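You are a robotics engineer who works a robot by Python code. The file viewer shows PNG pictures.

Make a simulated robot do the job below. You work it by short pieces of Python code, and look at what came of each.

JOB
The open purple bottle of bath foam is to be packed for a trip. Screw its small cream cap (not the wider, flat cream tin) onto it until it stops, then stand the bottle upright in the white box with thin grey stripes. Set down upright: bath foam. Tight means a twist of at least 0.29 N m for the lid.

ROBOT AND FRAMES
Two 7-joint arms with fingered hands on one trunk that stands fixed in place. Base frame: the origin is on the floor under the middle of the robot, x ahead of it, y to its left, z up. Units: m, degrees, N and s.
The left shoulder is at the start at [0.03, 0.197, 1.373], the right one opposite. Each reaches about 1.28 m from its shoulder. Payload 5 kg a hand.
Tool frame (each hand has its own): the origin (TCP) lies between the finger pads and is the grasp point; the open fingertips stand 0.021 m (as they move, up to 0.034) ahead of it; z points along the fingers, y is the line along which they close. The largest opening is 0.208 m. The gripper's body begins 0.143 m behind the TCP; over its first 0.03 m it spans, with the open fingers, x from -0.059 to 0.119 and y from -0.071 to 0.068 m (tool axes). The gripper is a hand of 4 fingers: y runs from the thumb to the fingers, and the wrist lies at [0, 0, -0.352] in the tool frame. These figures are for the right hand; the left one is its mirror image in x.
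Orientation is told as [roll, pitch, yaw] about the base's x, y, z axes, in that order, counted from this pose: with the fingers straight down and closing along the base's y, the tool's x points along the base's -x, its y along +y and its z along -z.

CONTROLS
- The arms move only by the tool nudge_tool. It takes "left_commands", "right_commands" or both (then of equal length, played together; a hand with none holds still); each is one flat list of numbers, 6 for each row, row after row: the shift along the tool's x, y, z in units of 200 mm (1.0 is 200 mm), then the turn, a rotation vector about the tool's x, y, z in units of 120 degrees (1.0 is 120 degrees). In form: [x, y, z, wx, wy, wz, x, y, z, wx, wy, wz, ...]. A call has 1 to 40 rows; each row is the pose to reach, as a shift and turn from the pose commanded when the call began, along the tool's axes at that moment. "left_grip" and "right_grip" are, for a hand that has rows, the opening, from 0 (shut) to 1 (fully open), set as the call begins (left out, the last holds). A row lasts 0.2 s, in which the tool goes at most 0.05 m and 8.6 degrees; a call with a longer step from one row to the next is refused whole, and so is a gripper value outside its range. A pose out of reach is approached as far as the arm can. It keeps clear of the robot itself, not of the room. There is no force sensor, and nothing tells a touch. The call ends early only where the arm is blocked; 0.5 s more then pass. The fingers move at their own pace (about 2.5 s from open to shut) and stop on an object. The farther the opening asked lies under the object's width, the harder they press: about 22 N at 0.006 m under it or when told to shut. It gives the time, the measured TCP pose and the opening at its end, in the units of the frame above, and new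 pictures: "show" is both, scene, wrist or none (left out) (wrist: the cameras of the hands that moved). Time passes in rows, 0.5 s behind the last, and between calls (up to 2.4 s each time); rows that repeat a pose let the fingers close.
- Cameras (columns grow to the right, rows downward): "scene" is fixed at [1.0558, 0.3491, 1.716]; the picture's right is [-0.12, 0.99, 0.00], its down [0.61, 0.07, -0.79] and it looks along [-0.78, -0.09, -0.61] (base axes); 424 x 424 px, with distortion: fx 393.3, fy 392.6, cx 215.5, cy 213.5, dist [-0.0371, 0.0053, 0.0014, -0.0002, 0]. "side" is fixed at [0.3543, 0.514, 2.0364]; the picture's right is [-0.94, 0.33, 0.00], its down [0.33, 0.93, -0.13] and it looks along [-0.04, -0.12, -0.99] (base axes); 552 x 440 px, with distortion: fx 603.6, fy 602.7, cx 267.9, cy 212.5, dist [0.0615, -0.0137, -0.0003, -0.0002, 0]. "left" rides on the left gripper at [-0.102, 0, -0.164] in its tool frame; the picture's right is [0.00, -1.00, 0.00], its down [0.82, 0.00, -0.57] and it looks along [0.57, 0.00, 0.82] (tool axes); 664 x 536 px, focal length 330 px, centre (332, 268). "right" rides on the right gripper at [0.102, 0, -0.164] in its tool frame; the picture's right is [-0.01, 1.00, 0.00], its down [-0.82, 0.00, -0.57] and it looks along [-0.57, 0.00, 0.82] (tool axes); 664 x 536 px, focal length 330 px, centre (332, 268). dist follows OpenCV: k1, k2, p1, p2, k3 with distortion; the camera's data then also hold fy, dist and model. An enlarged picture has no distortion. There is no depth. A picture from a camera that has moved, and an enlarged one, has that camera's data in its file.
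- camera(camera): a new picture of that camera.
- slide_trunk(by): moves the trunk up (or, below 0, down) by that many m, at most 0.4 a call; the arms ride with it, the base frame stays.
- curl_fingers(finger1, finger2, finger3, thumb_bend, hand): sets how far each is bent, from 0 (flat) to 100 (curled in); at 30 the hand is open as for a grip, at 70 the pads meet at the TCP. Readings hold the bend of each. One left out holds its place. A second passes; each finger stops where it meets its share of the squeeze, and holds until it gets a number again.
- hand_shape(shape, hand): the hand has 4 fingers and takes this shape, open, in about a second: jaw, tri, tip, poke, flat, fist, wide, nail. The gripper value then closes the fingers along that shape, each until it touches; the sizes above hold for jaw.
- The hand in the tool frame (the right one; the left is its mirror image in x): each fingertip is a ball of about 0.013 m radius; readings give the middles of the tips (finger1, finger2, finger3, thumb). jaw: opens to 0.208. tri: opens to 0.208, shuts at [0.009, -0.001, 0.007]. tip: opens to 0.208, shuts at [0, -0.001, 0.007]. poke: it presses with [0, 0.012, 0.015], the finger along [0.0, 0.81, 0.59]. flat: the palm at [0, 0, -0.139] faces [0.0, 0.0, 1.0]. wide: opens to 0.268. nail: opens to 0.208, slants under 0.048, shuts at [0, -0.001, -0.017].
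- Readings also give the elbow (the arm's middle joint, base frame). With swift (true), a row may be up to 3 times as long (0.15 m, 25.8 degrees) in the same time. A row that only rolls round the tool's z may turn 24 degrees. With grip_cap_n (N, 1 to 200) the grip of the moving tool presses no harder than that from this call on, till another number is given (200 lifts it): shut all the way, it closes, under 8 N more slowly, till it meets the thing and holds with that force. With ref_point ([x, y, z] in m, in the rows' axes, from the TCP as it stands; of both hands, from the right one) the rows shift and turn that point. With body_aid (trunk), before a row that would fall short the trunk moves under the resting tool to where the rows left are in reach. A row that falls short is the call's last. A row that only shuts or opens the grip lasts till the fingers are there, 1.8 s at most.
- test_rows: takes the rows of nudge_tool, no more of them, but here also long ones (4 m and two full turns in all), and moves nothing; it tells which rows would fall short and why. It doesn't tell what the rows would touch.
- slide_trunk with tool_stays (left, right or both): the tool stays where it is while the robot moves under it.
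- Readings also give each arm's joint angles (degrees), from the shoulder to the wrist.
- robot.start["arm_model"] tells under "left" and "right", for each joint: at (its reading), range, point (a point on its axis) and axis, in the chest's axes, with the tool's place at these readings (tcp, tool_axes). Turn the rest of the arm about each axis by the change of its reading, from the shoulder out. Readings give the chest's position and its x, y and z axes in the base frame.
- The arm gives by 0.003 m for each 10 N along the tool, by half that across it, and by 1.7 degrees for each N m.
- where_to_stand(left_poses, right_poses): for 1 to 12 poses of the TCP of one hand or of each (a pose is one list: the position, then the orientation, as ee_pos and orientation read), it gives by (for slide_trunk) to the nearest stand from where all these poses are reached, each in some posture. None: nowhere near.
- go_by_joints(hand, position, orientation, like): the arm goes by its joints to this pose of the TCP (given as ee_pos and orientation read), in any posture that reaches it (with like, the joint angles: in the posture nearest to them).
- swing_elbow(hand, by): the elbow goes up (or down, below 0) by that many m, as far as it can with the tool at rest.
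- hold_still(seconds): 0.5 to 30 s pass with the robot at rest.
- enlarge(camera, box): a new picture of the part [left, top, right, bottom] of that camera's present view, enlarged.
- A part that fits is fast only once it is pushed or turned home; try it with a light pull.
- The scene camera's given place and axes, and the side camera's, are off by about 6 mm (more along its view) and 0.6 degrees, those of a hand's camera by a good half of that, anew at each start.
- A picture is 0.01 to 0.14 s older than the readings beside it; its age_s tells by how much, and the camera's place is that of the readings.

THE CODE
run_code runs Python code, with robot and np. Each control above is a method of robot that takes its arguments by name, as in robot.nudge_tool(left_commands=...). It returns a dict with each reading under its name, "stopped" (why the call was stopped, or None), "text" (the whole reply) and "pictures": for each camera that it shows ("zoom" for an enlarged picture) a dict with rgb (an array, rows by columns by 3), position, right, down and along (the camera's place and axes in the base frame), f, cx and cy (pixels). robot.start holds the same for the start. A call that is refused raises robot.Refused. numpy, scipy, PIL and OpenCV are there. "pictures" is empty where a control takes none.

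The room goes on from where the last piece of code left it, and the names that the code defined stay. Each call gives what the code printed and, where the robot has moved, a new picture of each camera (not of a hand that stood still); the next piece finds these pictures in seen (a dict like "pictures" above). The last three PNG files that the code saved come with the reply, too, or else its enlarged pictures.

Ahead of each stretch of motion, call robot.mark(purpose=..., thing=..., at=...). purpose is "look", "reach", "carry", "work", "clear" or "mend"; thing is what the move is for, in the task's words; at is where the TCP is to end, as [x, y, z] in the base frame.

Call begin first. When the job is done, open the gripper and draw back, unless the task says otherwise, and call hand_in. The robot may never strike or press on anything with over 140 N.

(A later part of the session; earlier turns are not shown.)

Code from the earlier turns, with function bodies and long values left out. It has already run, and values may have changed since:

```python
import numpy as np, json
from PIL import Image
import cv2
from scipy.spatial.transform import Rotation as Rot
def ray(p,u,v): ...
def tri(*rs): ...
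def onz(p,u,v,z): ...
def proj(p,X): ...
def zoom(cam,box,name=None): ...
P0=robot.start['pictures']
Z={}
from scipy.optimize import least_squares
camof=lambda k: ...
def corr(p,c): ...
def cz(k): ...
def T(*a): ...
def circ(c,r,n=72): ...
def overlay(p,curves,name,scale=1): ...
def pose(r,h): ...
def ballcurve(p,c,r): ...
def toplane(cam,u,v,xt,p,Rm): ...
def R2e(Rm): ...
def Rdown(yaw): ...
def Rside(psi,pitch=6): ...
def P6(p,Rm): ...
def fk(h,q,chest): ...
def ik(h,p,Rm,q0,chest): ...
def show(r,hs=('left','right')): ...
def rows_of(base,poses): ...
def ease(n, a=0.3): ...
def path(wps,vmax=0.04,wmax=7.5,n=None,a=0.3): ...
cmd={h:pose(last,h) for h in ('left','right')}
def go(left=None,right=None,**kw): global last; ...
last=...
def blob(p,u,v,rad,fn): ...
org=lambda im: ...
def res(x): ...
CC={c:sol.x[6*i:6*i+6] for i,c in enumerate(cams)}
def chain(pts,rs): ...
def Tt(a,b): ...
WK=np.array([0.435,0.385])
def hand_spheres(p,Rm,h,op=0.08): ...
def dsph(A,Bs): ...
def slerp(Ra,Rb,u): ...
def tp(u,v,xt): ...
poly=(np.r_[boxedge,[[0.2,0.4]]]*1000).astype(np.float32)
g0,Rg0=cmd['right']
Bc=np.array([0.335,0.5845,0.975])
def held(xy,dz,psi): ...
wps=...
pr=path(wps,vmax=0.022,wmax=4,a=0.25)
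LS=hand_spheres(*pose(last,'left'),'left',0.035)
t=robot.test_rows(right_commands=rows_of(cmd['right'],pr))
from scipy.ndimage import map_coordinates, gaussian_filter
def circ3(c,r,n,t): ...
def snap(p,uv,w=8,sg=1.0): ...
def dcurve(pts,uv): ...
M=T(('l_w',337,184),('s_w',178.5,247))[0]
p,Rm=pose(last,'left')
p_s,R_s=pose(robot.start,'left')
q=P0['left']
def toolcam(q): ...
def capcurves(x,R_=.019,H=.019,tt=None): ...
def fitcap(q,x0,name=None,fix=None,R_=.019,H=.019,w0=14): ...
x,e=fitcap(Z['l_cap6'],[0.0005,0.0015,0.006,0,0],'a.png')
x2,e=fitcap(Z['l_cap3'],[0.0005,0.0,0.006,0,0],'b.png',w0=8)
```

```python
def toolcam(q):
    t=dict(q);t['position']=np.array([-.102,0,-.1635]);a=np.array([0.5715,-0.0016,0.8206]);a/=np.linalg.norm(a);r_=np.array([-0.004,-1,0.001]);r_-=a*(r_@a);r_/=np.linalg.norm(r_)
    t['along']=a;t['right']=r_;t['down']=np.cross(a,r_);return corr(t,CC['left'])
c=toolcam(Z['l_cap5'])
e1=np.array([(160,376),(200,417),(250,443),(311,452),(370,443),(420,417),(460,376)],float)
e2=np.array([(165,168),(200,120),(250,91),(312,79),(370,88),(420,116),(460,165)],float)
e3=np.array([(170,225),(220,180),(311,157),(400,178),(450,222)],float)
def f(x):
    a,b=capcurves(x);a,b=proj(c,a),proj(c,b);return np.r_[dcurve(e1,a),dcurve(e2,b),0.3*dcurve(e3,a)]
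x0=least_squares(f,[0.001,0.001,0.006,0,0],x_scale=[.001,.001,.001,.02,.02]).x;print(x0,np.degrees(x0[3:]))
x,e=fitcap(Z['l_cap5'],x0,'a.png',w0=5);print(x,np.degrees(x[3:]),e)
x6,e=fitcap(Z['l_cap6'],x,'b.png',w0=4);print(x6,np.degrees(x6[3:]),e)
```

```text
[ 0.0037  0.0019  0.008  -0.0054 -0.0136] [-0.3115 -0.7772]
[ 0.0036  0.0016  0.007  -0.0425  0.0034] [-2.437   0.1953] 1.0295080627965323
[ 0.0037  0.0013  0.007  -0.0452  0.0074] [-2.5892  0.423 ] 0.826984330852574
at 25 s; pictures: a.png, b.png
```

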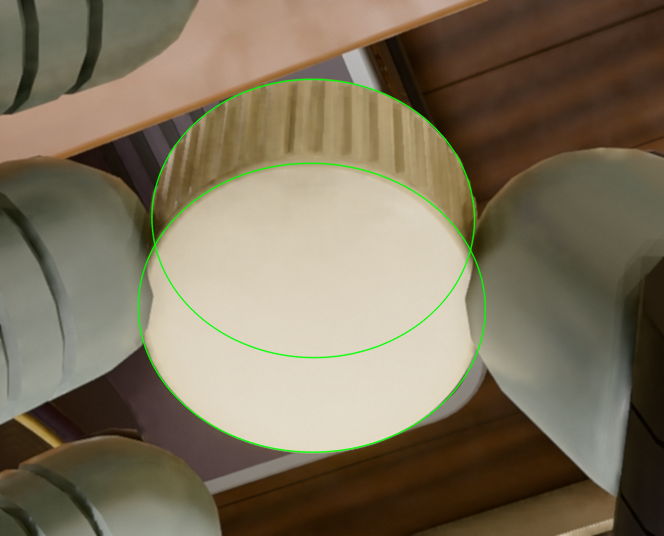

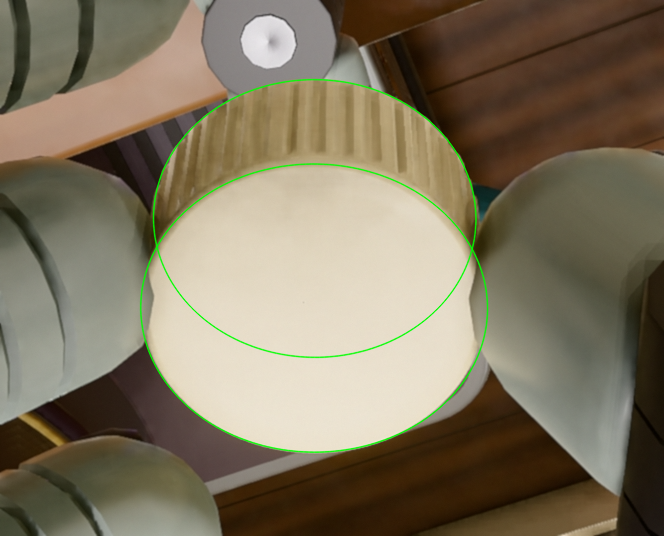

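```python
p,Rm=pose(last,'left')
o,d=ray(toolcam(Z['l_w']),337,184)
for zt in (0.133,0.1357,0.138):
    m=o+d*(zt-o[2])/d[2];print(m,p+Rm@m)
capb=np.array([0.0032,0.0015,0.0265])
M=np.array([0.4348,0.3851,1.084])
print(cmd['left'][0],p)
Rl=Rdown(68)
tgt=M+[0,0,0.006]-Rl@capb;print(tgt)
cmd['left']=(np.array([0.4345,0.3858,1.2191]),Rm)   # mean of the last resting readings
robot.mark(purpose='carry',thing='small cream cap',at=[float(a) for a in M-Rl@capb])
pl=path([cmd['left'],(tgt,Rl)],vmax=0.02,a=0.4);print(len(pl))
r=go(left=pl);show(r)
Z['l_h']=zoom('left',[272,180,392,277],'a.png')
Z['s_h']=zoom('scene',[235,230,299,294],'b.png')
Z['r_h']=zoom('right',[246,0,406,129],'c.png')
```

```text
[ 0.0003 -0.0018  0.133 ] [0.4364 0.3844 1.0867]
[ 0.0012 -0.0018  0.1357] [0.4361 0.3835 1.084 ]
[ 0.002  -0.0019  0.138 ] [0.4358 0.3828 1.0817]
[0.435 0.385 1.22 ] [0.4344 0.3855 1.2197]
[0.4374 0.3875 1.1165]
8
t 27.1 stopped None chest [0.002, 0.0013, 1.1691]
left [0.4368, 0.3875, 1.117] [-0.1, 0.1, 67.9] open 0.0279 q [22.9, -7.0, 11.3, 119.9, -20.3, 64.0, 154.7] elb [0.0206, 0.346, 1.6268]
   tips [[-0.0368, 0.0241, 0.0081], [0.0003, 0.03, 0.0099], [0.037, 0.0246, 0.0084], [0.0006, -0.0309, 0.006]] [66.0, 63.0, 66.0, 64.0]
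right [0.4399, 0.3765, 0.9759] [0.4, 84.3, -64.4] open 0.0614 q [7.3, 69.1, 31.9, 104.4, 48.5, 45.9, -52.4] elb [0.4908, -0.2784, 1.2875]
   tips [[0.0369, 0.0436, 0.0082], [0.0003, 0.0432, 0.0079], [-0.0371, 0.0421, 0.0083], [0.0005, -0.0453, 0.0048]] [58.0, 58.0, 59.0, 58.0]
at 27 s; pictures: scene, left, side, a.png, b.png, c.png
```

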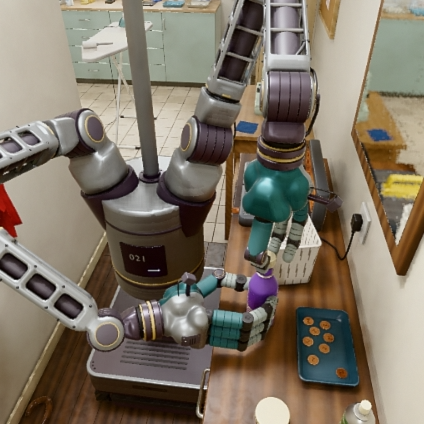

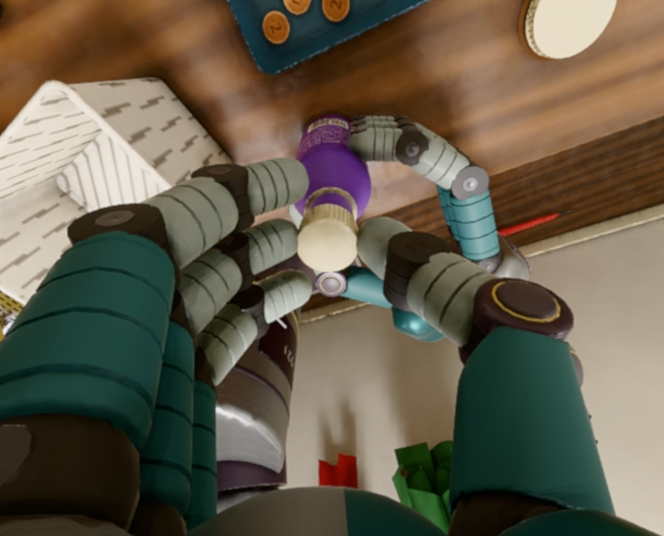

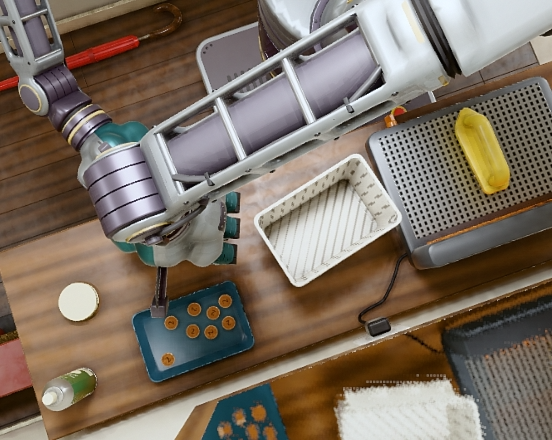

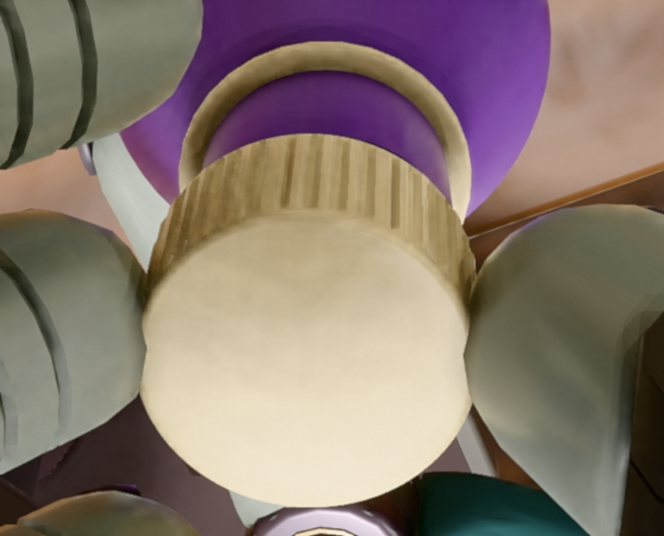

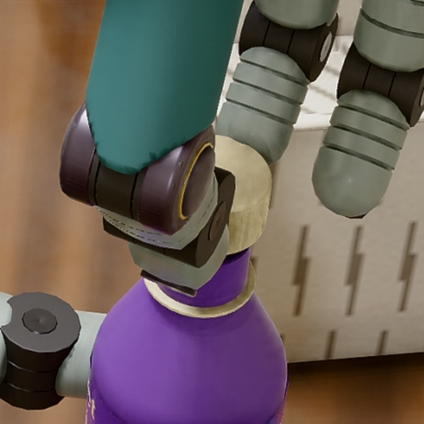

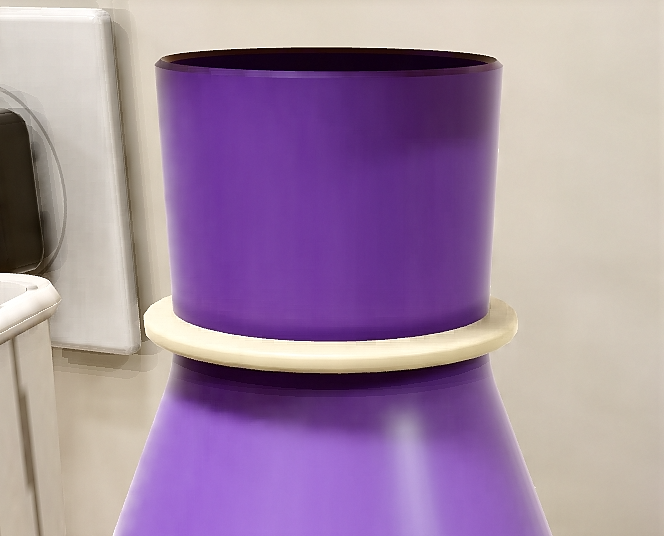

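```python
Z['s_h2']=zoom('scene',[252,246,288,282],'c.png')
cl=cz('l_h');cs=cz('s_h')
tt=np.linspace(0,2*np.pi,200)
E={'col_l':(cl,np.array([(181,165),(193,118),(225,77),(270,50),(325,41),(380,51),(425,80),(457,122),(470,175)],float)),
'cb_l':(cl,np.array([(163,222),(197,175),(248,145),(310,133),(368,142),(418,170),(458,219)],float)),
'ct_l':(cl,np.array([(158,432),(198,472),(247,497),(308,506),(367,497),(417,470),(456,430)],float)),
'ctn_l':(cl,np.array([(168,280),(218,235),(308,211),(398,232),(448,276)],float)),
'col_s':(cs,np.array([(146,288),(165,307),(200,318),(232,312),(252,296),(256,275)],float)),
'cb_s':(cs,np.array([(230,254),(247,249),(260,238),(266,225)],float)),
'ct_s':(cs,np.array([(222,137),(245,142),(263,158),(271,180)],float))}
for k in E:
    if k!='ctn_l': E[k]=(E[k][0],snap(E[k][0],E[k][1],3))
def curves(x):
    n=np.array([x[6],x[7],-1.]);n/=np.linalg.norm(n)
    return circ3(x[:3],x[8],[0,0,-1.],tt),circ3(x[3:6],.019,n,tt),circ3(x[3:6]-n*.019,.019,n,tt)
def f(x):
    col,cb,ct=curves(x);o=[]
    for k,(c,e) in E.items():
        cv={'co':col,'cb':cb,'ct':ct}[k[:2]]
        if k=='col_s':cv=cv-[0,0,.001]
        if k[-1]=='s':cv=cv+np.r_[x[9:12]]
        o+=list(dcurve(e,proj(c,cv))*(0.3 if k=='ctn_l' else 1))
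    return np.r_[o,(x[8]-.0192)/.0002,x[6:8]/.02,x[9:12]/.0012]
r_=least_squares(f,[.435,.385,1.063,.435,.385,1.09,0,0,.0192,0,0,0],x_scale='jac');x=r_.x
print('collar',x[:3],'cap bottom',x[3:6],'diff',x[3:6]-x[:3],'tilt',np.degrees(x[6:8]),x[8:],np.sqrt(np.mean(r_.fun**2)))
cov=np.linalg.inv(r_.jac.T@r_.jac);A=np.zeros((3,12));A[:,3:6]=np.eye(3);A[:,:3]=-np.eye(3);print(np.sqrt(np.diag(A@cov@A.T)))
overlay(cl,list(curves(x)),'a.png');overlay(cs,[a+x[9:12] for a in curves(x)],'b.png',2)
p,Rm=pose(last,'left');print('cap bottom in tool',Rm.T@(x[3:6]-p))
```

```text
collar [0.4347 0.3833 1.0615] cap bottom [0.4334 0.384  1.0889] diff [-0.0013  0.0007  0.0273] tilt [0.9794 0.0283] [ 0.0191 -0.0002  0.0015 -0.0002] 0.6903593380699063
[0.0001 0.0002 0.0004]
cap bottom in tool [0.0044 0.0019 0.0281]
at 27 s; pictures: c.png, a.png, b.png
```

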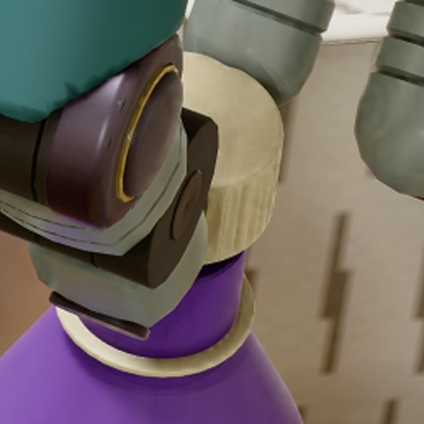

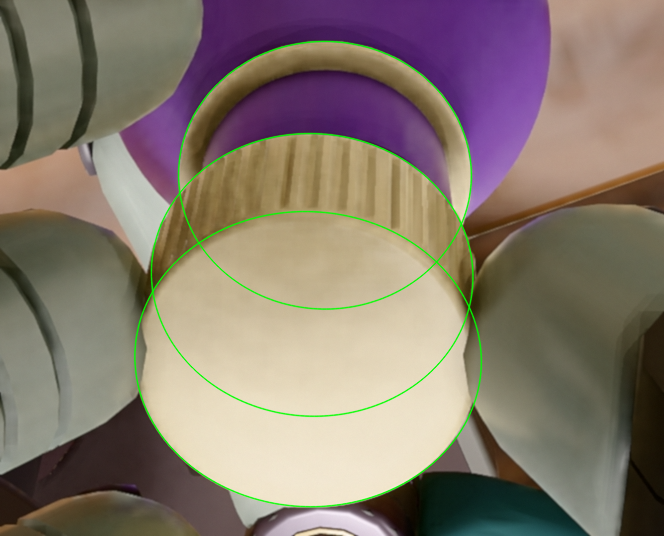

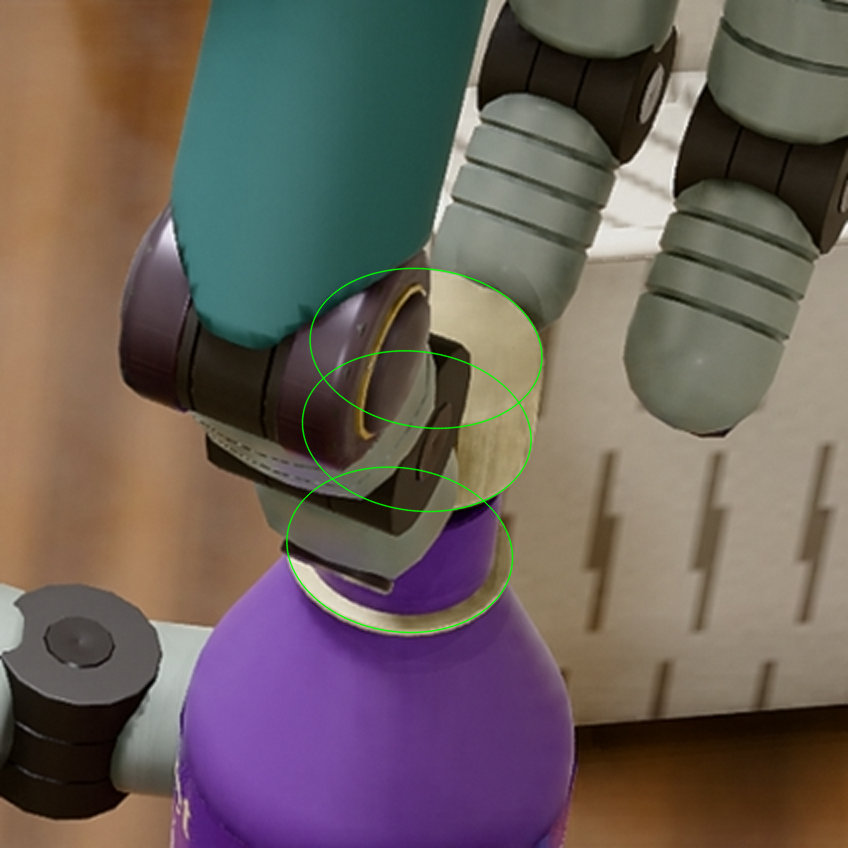

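```python
p0,R0=cmd['left']
pl=[(p0+[0.0009,-0.0005,-0.002],R0),(p0+[0.0013,-0.0007,-0.005],R0),(p0+[0.0013,-0.0007,-0.009],R0),(p0+[0.0013,-0.0007,-0.012],R0)]
r=go(left=pl);show(r);print(cmd['left'][0])
Z['l_h']=zoom('left',[272,180,392,277],'a.png')
Z['r_h']=zoom('right',[246,0,406,129],'c.png')
```

```text
t 28.4 stopped None chest [0.0018, 0.0012, 1.1691]
left [0.4392, 0.3874, 1.1069] [-0.1, 0.0, 67.9] open 0.0279 q [23.0, -6.3, 11.2, 120.5, -20.8, 62.7, 155.1] elb [0.0267, 0.3527, 1.6289]
   tips [[-0.0368, 0.0241, 0.0081], [0.0003, 0.0279, 0.0092], [0.037, 0.0246, 0.0084], [-0.0005, -0.0327, 0.0063]] [66.0, 64.0, 66.0, 64.0]
right [0.4396, 0.3764, 0.9758] [1.6, 84.3, -63.0] open 0.0614 q [7.3, 69.1, 31.9, 104.4, 48.5, 45.9, -52.5] elb [0.4908, -0.2784, 1.2875]
   tips [[0.0369, 0.0436, 0.0082], [0.0003, 0.0432, 0.0079], [-0.0371, 0.0421, 0.0083], [0.0005, -0.0453, 0.0048]] [58.0, 59.0, 59.0, 58.0]
[0.4387 0.3868 1.1045]
at 28 s; pictures: scene, left, side, a.png, c.png
```

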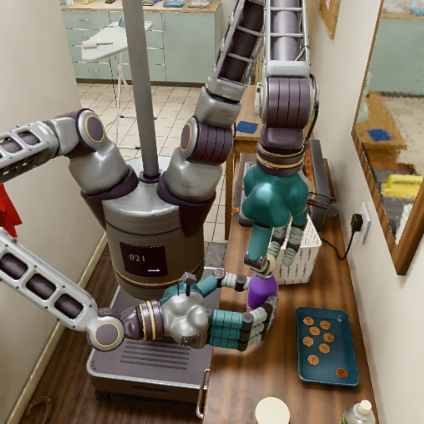

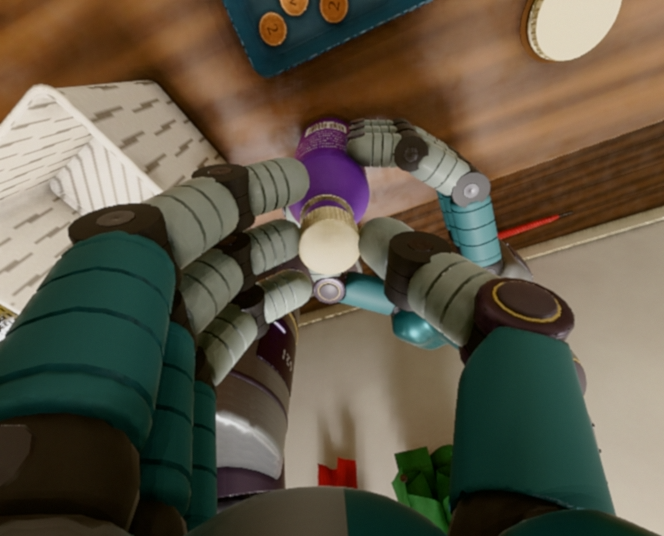

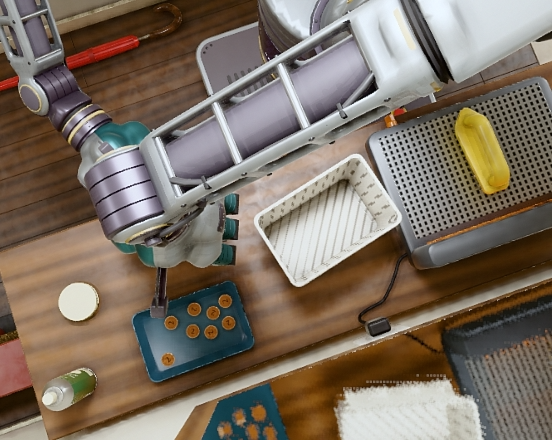

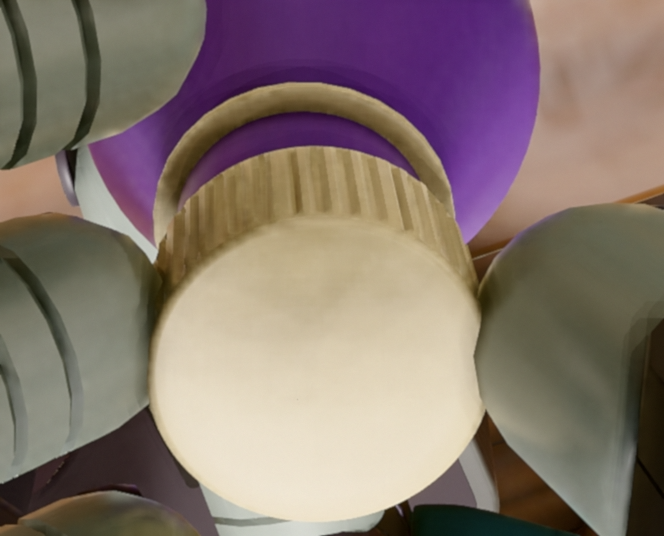

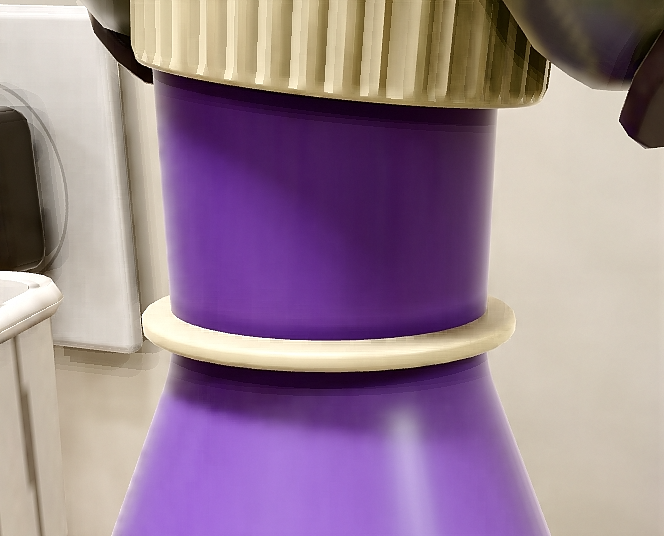

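```python
Z['s_h']=zoom('scene',[235,230,299,294],'b.png')
cl=cz('l_h');cr=cz('r_h')
E={'col_l':(cl,np.array([(154,215),(166,165),(200,120),(248,92),(304,82),(360,92),(408,121),(440,163),(453,205)],float)),
'cb_l':(cl,np.array([(168,232),(203,187),(252,157),(316,146),(374,155),(424,183),(462,235)],float)),
'ct_l':(cl,np.array([(152,410),(166,447),(205,488),(254,512),(316,521),(374,511),(424,484),(466,443)],float)),
'ctn_l':(cl,np.array([(170,290),(222,238),(316,214),(405,235),(455,280)],float)),
'col_r':(cr,np.array([(143,322),(160,338),(220,350),(330,355),(440,346),(500,331),(516,315)],float)),
'cb_r':(cr,np.array([(136,64),(170,74),(240,87),(330,99),(420,106),(500,108),(540,103)],float))}
for k in E:
    if k not in('ctn_l','col_r'): E[k]=(E[k][0],snap(E[k][0],E[k][1],3))
def f(x):
    col,cb,ct=curves(x);o=[]
    for k,(c,e) in E.items():
        cv={'co':col,'cb':cb,'ct':ct}[k[:2]]
        if k[-1]=='r':cv=cv+np.r_[x[9:12]]
        if k=='col_r':cv=cv-[0,0,.001]
        dd=dcurve(e,proj(c,cv))
        o+=list(dd*(0.3 if k in('ctn_l','col_r') else 1))
    col,cb,ct=[proj(cr,a+x[9:12]) for a in curves(x)]
    o+=[cb[:,0].min()-132,cb[:,0].max()-548,col[:,0].min()-141,col[:,0].max()-517]
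    return np.r_[o,(x[8]-.0192)/.0002,x[6:8]/.2,x[9:12]/.002]
r_=least_squares(f,[.435,.3835,1.0615,.436,.3835,1.08,-0.1,0,.0192,0,0,0.003],x_scale='jac');x=r_.x
print('collar',x[:3],'cap bottom',x[3:6],'diff',x[3:6]-x[:3],'tilt',np.degrees(x[6:8]),x[8:],np.sqrt(np.mean(r_.fun**2)))
overlay(cl,list(curves(x)),'a.png');overlay(cr,[a+x[9:12] for a in curves(x)],'c.png')
p,Rm=pose(last,'left');print('cap bottom in tool',Rm.T@(x[3:6]-p),'axis in tool',np.degrees(Rm.T@[x[6],x[7],0]),'diff tool',Rm.T@(x[3:6]-x[:3]))
```

```text
collar [0.4348 0.385  1.0623] cap bottom [0.4361 0.3846 1.0808] diff [ 0.0013 -0.0004  0.0185] tilt [-4.4067 -1.8701] [ 0.0192  0.0002 -0.0045  0.0024] 1.270533834171449
cap bottom in tool [0.0038 0.0019 0.0261] axis in tool [ 3.3906  3.3794 -0.0059] diff tool [-0.0001 -0.0014 -0.0185]
at 28 s; pictures: b.png, a.png, c.png
```

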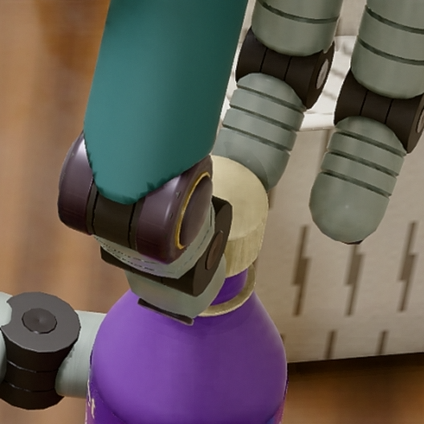

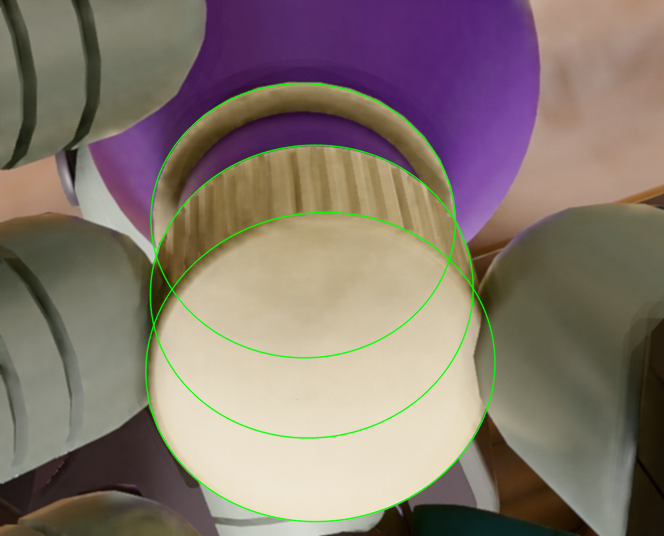

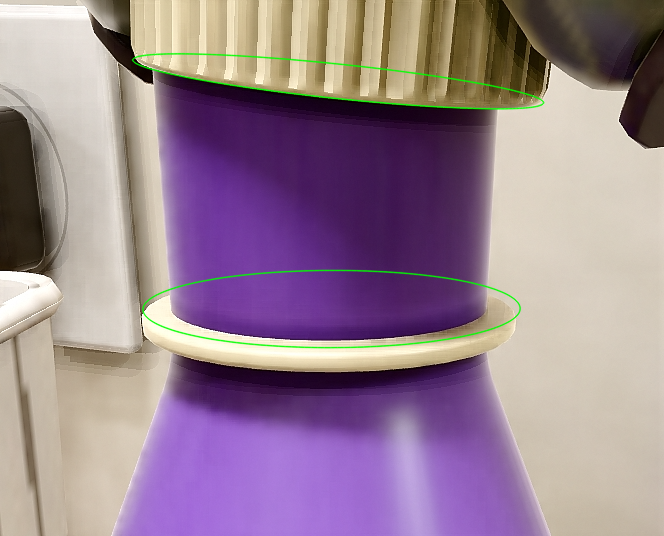

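```python
robot.mark(purpose='mend',thing='small cream cap',at=[0.4377,0.3866,1.108])
p0,R0=cmd['left']
pl=[(p0+[-0.0003,0,0.002],R0),(p0+[-0.0010,-0.0002,0.0035],R0),(p0+[-0.0010,-0.0002,0.0035],R0)]
r=go(left=pl);show(r);print(cmd['left'][0])
Z['l_h']=zoom('left',[272,180,392,277],'a.png')
Z['r_h']=zoom('right',[246,0,406,129],'c.png')
```

```text
t 29.5 stopped None chest [0.002, 0.0013, 1.1691]
left [0.4388, 0.3864, 1.108] [-0.2, 0.0, 67.9] open 0.0289 q [23.0, -6.6, 11.2, 120.6, -20.6, 62.8, 155.0] elb [0.0212, 0.3483, 1.6283]
   tips [[-0.0368, 0.0241, 0.0081], [0.0009, 0.0293, 0.0088], [0.0375, 0.025, 0.008], [0.0003, -0.0311, 0.0063]] [66.0, 63.0, 66.0, 64.0]
right [0.44, 0.3764, 0.9758] [0.5, 84.2, -64.1] open 0.0614 q [7.3, 69.1, 31.9, 104.4, 48.5, 45.9, -52.4] elb [0.4908, -0.2784, 1.2875]
   tips [[0.0369, 0.0436, 0.0082], [0.0003, 0.0432, 0.0079], [-0.0371, 0.0421, 0.0083], [0.0005, -0.0453, 0.0048]] [58.0, 58.0, 59.0, 58.0]
[0.4377 0.3866 1.108 ]
at 29 s; pictures: scene, side, a.png, c.png
```

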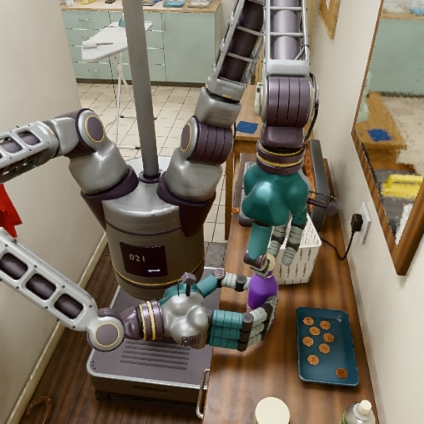

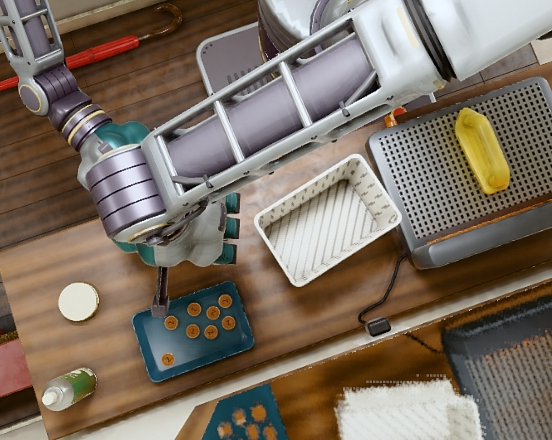

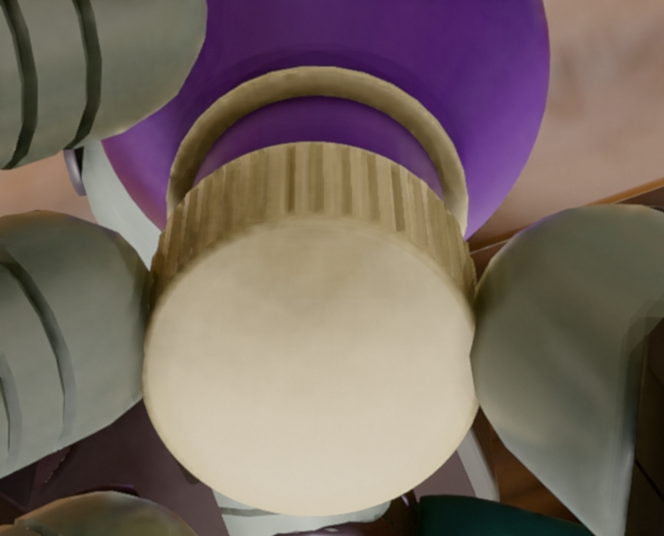

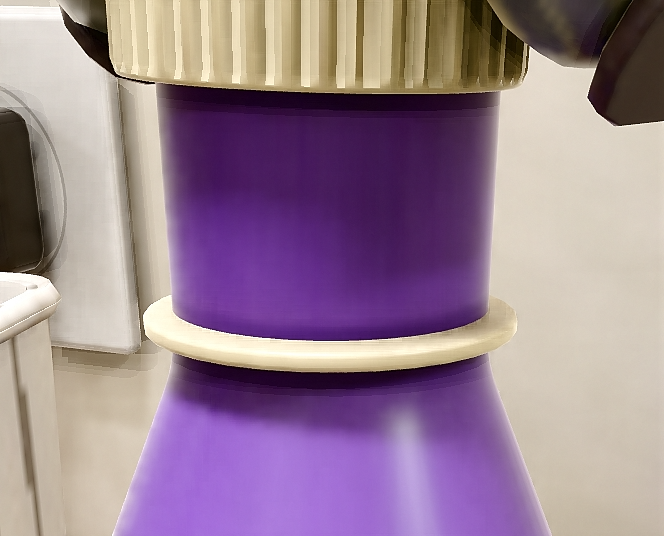

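```python
cl=cz('l_h');cr=cz('r_h')
E={'col_l':(cl,np.array([(167,200),(179,148),(213,103),(262,76),(317,66),(372,76),(421,105),(453,148),(467,198)],float)),
'cb_l':(cl,np.array([(166,228),(201,183),(251,152),(314,142),(372,151),(422,179),(460,230)],float)),
'ct_l':(cl,np.array([(146,402),(160,441),(200,482),(249,506),(311,515),(369,505),(419,478),(461,437)],float)),
'ctn_l':(cl,np.array([(168,286),(220,237),(312,213),(402,234),(452,279)],float)),
'col_r':(cr,np.array([(145,322),(162,338),(222,350),(332,355),(442,346),(502,331),(518,315)],float)),
'cb_r':(cr,np.array([(120,77),(170,83),(240,89),(330,93),(420,93),(490,91),(518,87)],float))}
for k in E:
    if k not in('ctn_l','col_r'): E[k]=(E[k][0],snap(E[k][0],E[k][1],3))
def f(x):
    col,cb,ct=curves(x);o=[]
    for k,(c,e) in E.items():
        cv={'co':col,'cb':cb,'ct':ct}[k[:2]]
        if k[-1]=='r':cv=cv+np.r_[x[9:12]]
        if k=='col_r':cv=cv-[0,0,.001]
        dd=dcurve(e,proj(c,cv))
        o+=list(dd*(0.3 if k in('ctn_l','col_r') else 1))
    col,cb,ct=[proj(cr,a+x[9:12]) for a in curves(x)]
    o+=[cb[:,0].min()-110,cb[:,0].max()-527,col[:,0].min()-143,col[:,0].max()-519]
    return np.r_[o,(x[8]-.0192)/.0002,x[6:8]/.2,x[9:12]/.002]
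r_=least_squares(f,[.435,.3835,1.0615,.435,.3835,1.08,0,0,.0192,0,0,0.003],x_scale='jac');x=r_.x
print('collar',x[:3],'cap bottom',x[3:6],'diff',x[3:6]-x[:3],'tilt',np.degrees(x[6:8]),x[8:],np.sqrt(np.mean(r_.fun**2)))
p,Rm=pose(last,'left');print('cap bottom in tool',Rm.T@(x[3:6]-p),'axis in tool',np.degrees(Rm.T@[x[6],x[7],0]),'diff tool',Rm.T@(x[3:6]-x[:3]))
```

```text
collar [0.4341 0.384  1.0632] cap bottom [0.4333 0.3831 1.0819] diff [-0.0008 -0.0009  0.0186] tilt [-1.3023 -0.6741] [ 0.0191  0.0018 -0.0039  0.0017] 1.0884342174894228
cap bottom in tool [0.0051 0.0039 0.0261] axis in tool [ 1.1145  0.953  -0.0033] diff tool [ 0.0012  0.0004 -0.0186]
at 29 s; pictures: none, as the robot has not moved
```

```python
robot.mark(purpose='carry',thing='small cream cap',at=[0.438,0.387,1.098])
p0,R0=cmd['left']
pl=[(p0+[0.0003,0.0006,-dz],R0) for dz in (0.001,0.003,0.0055,0.008,0.010)]
r=go(left=pl);show(r);print(cmd['left'][0])
Z['l_h']=zoom('left',[272,180,392,277],'a.png')
Z['r_h']=zoom('right',[246,0,406,129],'c.png')
```

```text
t 31.1 stopped None chest [0.002, 0.0013, 1.1691]
left [0.4371, 0.3876, 1.0987] [-0.2, 0.0, 67.9] open 0.0283 q [23.2, -6.1, 11.0, 121.4, -21.0, 61.5, 155.2] elb [0.0238, 0.3514, 1.6294]
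   tips [[-0.0368, 0.0241, 0.0081], [0.0009, 0.0293, 0.0088], [0.0375, 0.025, 0.008], [0.0003, -0.0311, 0.0063]] [66.0, 63.0, 66.0, 64.0]
right [0.44, 0.3764, 0.9758] [0.4, 84.3, -64.2] open 0.0614 q [7.3, 69.1, 31.9, 104.4, 48.5, 45.9, -52.4] elb [0.4908, -0.2784, 1.2875]
   tips [[0.0369, 0.0436, 0.0082], [0.0003, 0.0432, 0.0079], [-0.0371, 0.0421, 0.0083], [0.0005, -0.0453, 0.0048]] [58.0, 58.0, 59.0, 58.0]
[0.438  0.3872 1.098 ]
at 31 s; pictures: scene, left, side, a.png, c.png
```

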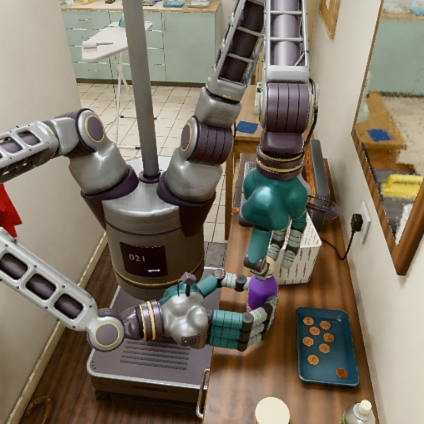

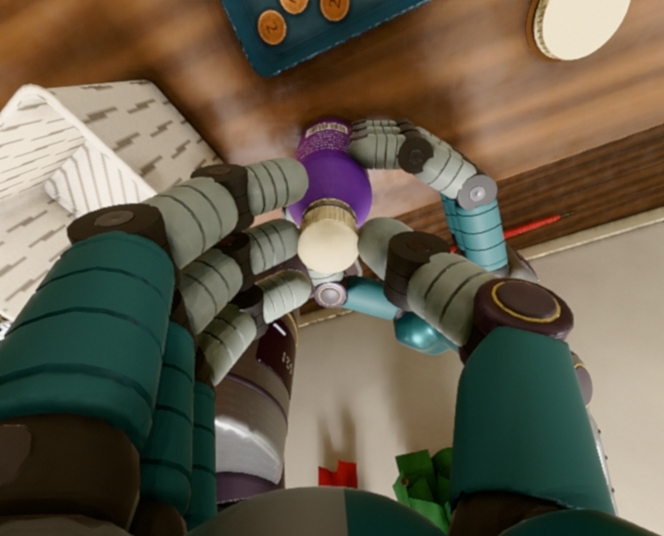

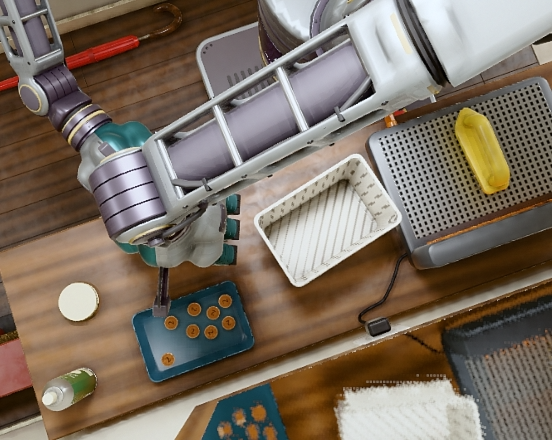

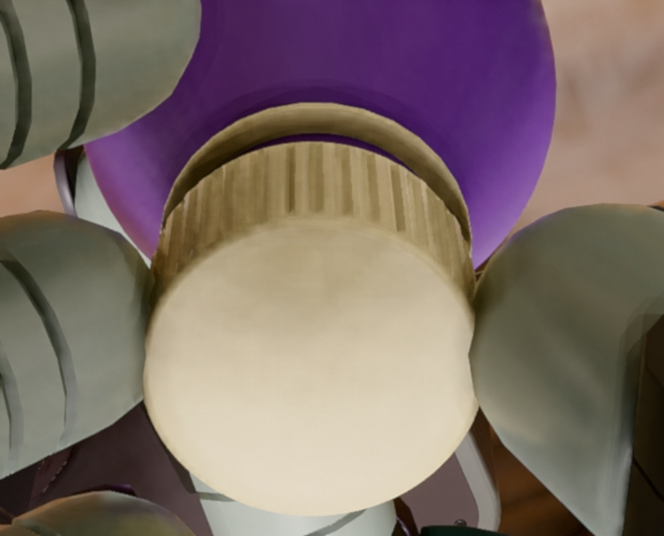

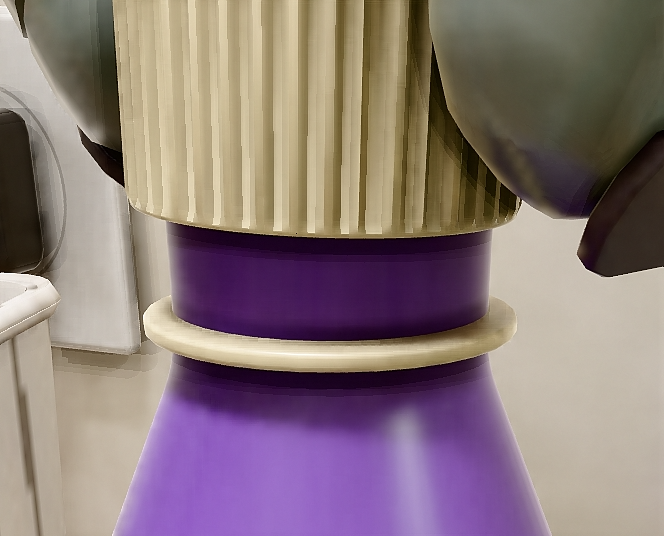

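```python
p0,R0=cmd['left']
pl=[(p0+[0.0002,0.0,-dz],R0) for dz in (0.0015,0.003,0.004)]
r=go(left=pl);show(r);print(cmd['left'][0])
Z['l_h']=zoom('left',[272,180,392,277],'a.png')
Z['r_h']=zoom('right',[246,0,406,129],'c.png')
```

```text
t 32.2 stopped None chest [0.0019, 0.0012, 1.1691]
left [0.4388, 0.3873, 1.0955] [-0.2, 0.1, 67.9] open 0.0283 q [23.3, -5.8, 10.9, 121.5, -21.0, 61.1, 155.2] elb [0.0307, 0.3531, 1.6246]
   tips [[-0.0368, 0.0241, 0.0081], [0.0009, 0.0293, 0.0088], [0.0375, 0.025, 0.008], [0.0003, -0.0311, 0.0063]] [66.0, 64.0, 66.0, 64.0]
right [0.4401, 0.3766, 0.9759] [-0.3, 84.3, -65.0] open 0.0614 q [7.3, 69.1, 31.9, 104.3, 48.5, 45.9, -52.4] elb [0.4908, -0.2784, 1.2875]
   tips [[0.0369, 0.0436, 0.0082], [0.0003, 0.0432, 0.0079], [-0.0371, 0.0421, 0.0083], [0.0005, -0.0453, 0.0048]] [58.0, 58.0, 59.0, 58.0]
[0.4382 0.3872 1.094 ]
at 32 s; pictures: scene, left, side, a.png, c.png
```

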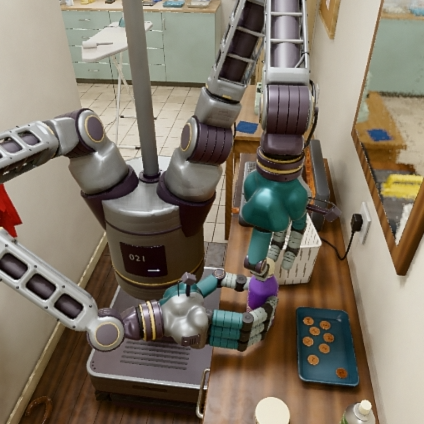

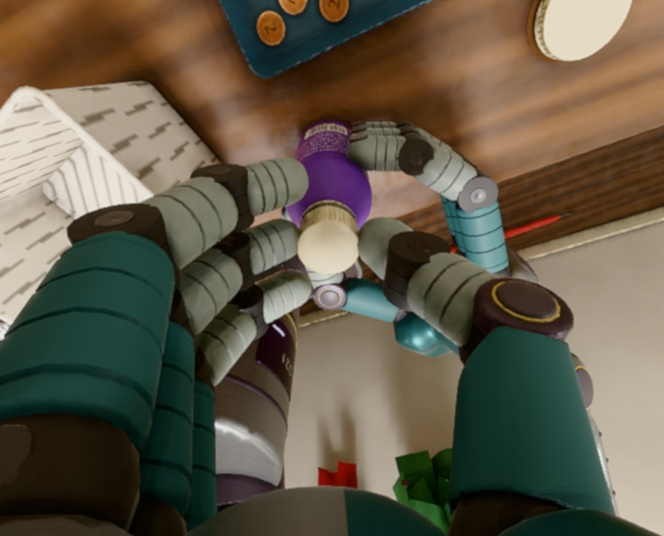

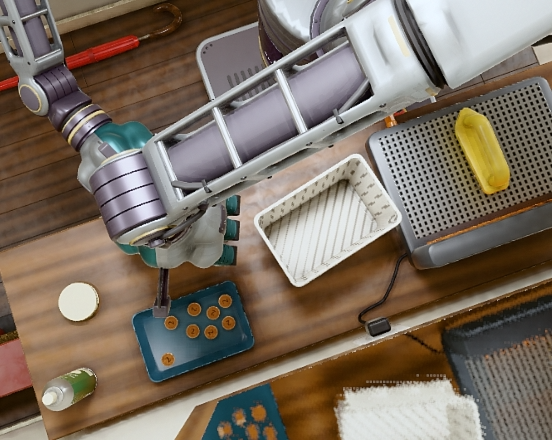

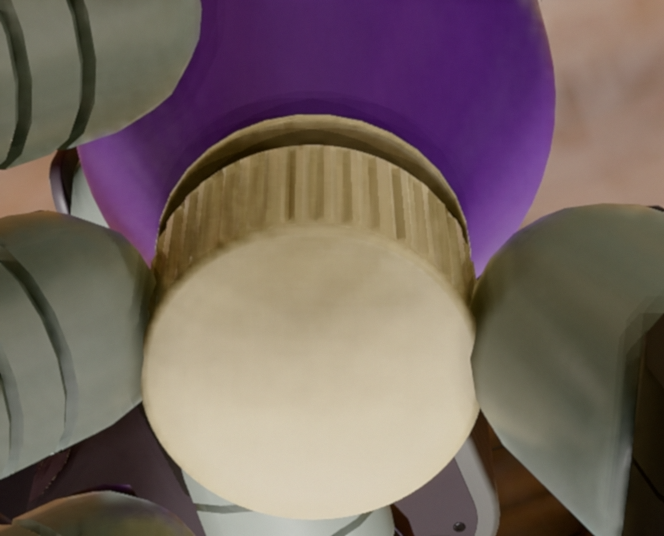

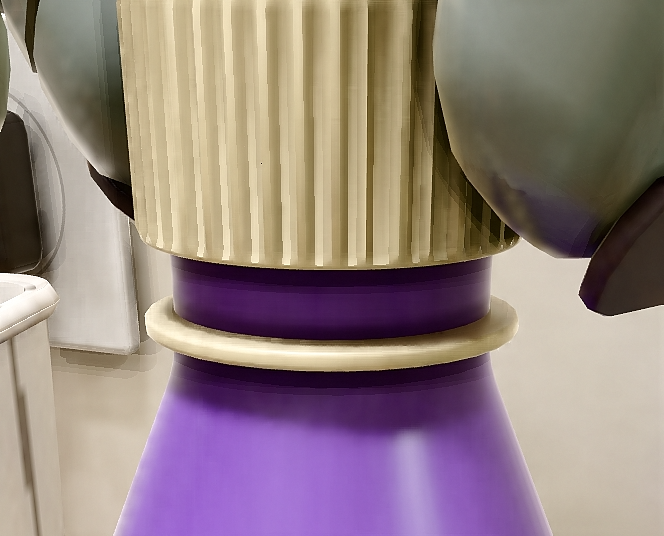

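```python
AX=np.array([0.0033,0.0012,0.0])
def screw(deg,drop,step=8.0,shift=(0,0),ax=None):
    ax=AX if ax is None else ax
    p0,R0=cmd['left'];c=p0+R0@ax;n=int(np.ceil(abs(deg)/step));out=[]
    for i in range(1,n+1):
        u=i/n;Q=Rot.from_euler('z',-deg*u,degrees=True).as_matrix()
        out.append((c+Q@(p0-c)+[shift[0]*u,shift[1]*u,-drop*u],Q@R0))
    return out
def yawof(Rm): return np.degrees(np.arctan2(-Rm[1,0],-Rm[0,0]))
def look(tag=''):
    Z['l_h']=zoom('left',[272,180,392,277],'a.png');Z['r_h']=zoom('right',[246,0,406,129],'c.png')
    print('cmd',cmd['left'][0],round(yawof(cmd['left'][1]),2))
robot.mark(purpose='work',thing='small cream cap',at=[0.435,0.381,1.091])
Z['r_full0']=robot.camera(camera='right')['pictures']['right']
r=go(left=screw(128,0.001));show(r);look()
```

```text
t 35.9 stopped None chest [0.002, 0.0012, 1.1691]
left [0.4362, 0.3808, 1.0935] [0.0, 0.2, -60.0] open 0.0276 q [15.3, -5.8, 4.4, 122.2, -22.3, 61.4, 29.6] elb [0.0255, 0.3581, 1.6229]
   tips [[-0.0368, 0.0241, 0.0081], [-0.0002, 0.0301, 0.0095], [0.037, 0.024, 0.0078], [0.0003, -0.0311, 0.0063]] [66.0, 63.0, 66.0, 65.0]
right [0.4399, 0.3763, 0.9757] [1.9, 84.4, -62.9] open 0.0613 q [7.4, 69.1, 32.0, 104.5, 48.6, 45.7, -52.6] elb [0.4903, -0.2783, 1.2877]
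   tips [[0.0369, 0.0436, 0.0082], [0.0003, 0.0432, 0.0079], [-0.0371, 0.0421, 0.0083], [0.0005, -0.0453, 0.0048]] [58.0, 59.0, 59.0, 58.0]
cmd [0.4365 0.3811 1.093 ] -60.0
at 36 s; pictures: scene, left, side, a.png, c.png
```

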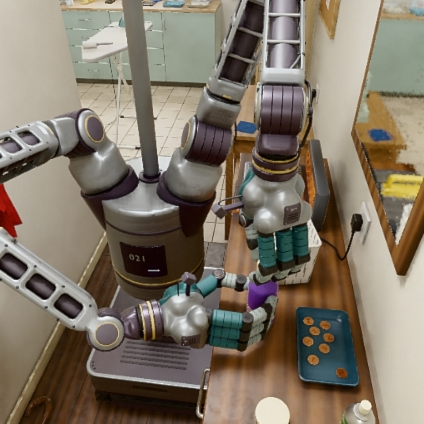

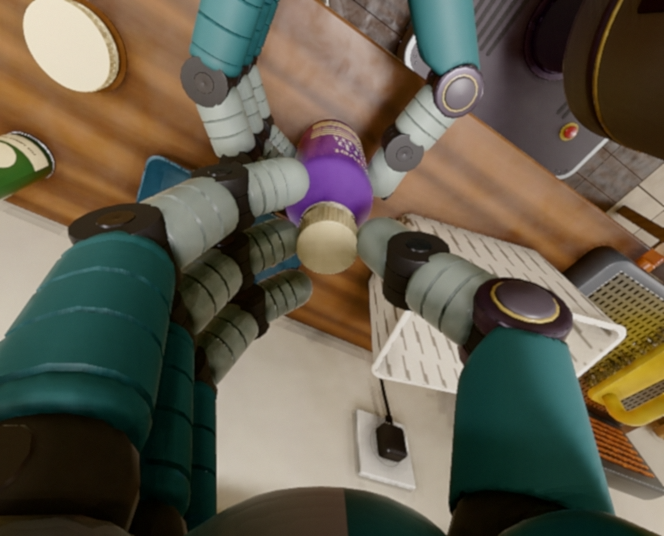

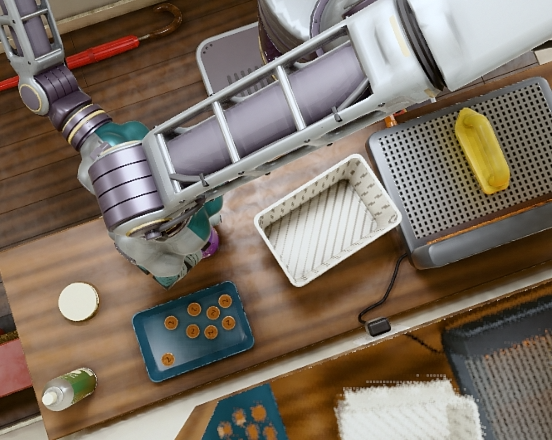

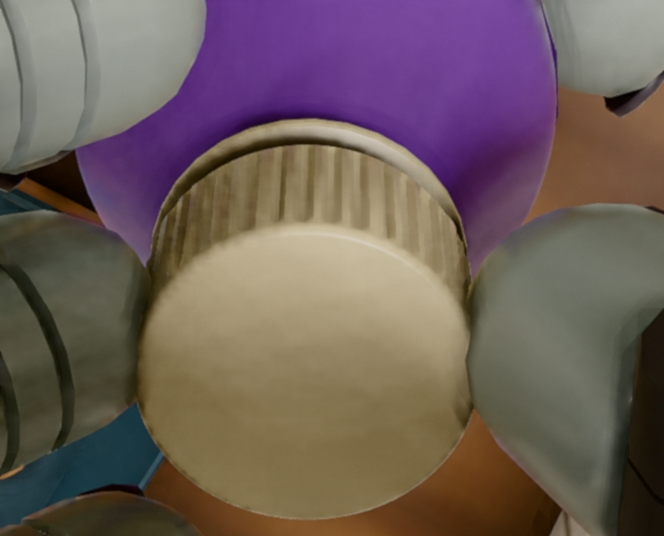

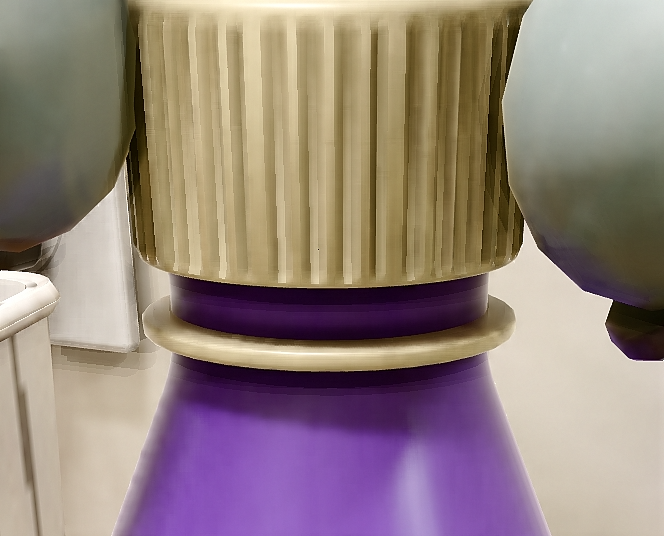

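```python
r=go(left=screw(120,0.0014));show(r);look()
Z['r_full1']=robot.camera(camera='right')['pictures']['right'];Image.fromarray(Z['r_full1']['rgb']).save('b.png')
```

```text
t 39.4 stopped None chest [0.002, 0.0013, 1.1691]
left [0.4333, 0.3854, 1.0922] [0.1, -0.2, 180.0] open 0.0274 q [8.1, -6.0, -3.1, 122.3, -23.0, 61.7, -90.5] elb [0.0235, 0.3633, 1.623]
   tips [[-0.0374, 0.0236, 0.0075], [-0.0002, 0.0301, 0.0095], [0.037, 0.024, 0.0078], [0.0003, -0.0311, 0.0063]] [66.0, 63.0, 66.0, 65.0]
right [0.44, 0.3763, 0.9757] [1.4, 84.2, -63.4] open 0.0613 q [7.4, 69.1, 32.0, 104.5, 48.6, 45.6, -52.7] elb [0.4903, -0.2783, 1.2877]
   tips [[0.0369, 0.0436, 0.0082], [0.0003, 0.0432, 0.0079], [-0.0371, 0.0421, 0.0083], [0.0005, -0.0453, 0.0048]] [58.0, 59.0, 59.0, 58.0]
cmd [0.4325 0.3858 1.0916] -180.0
at 39 s; pictures: scene, left, side, a.png, c.png, b.png
```

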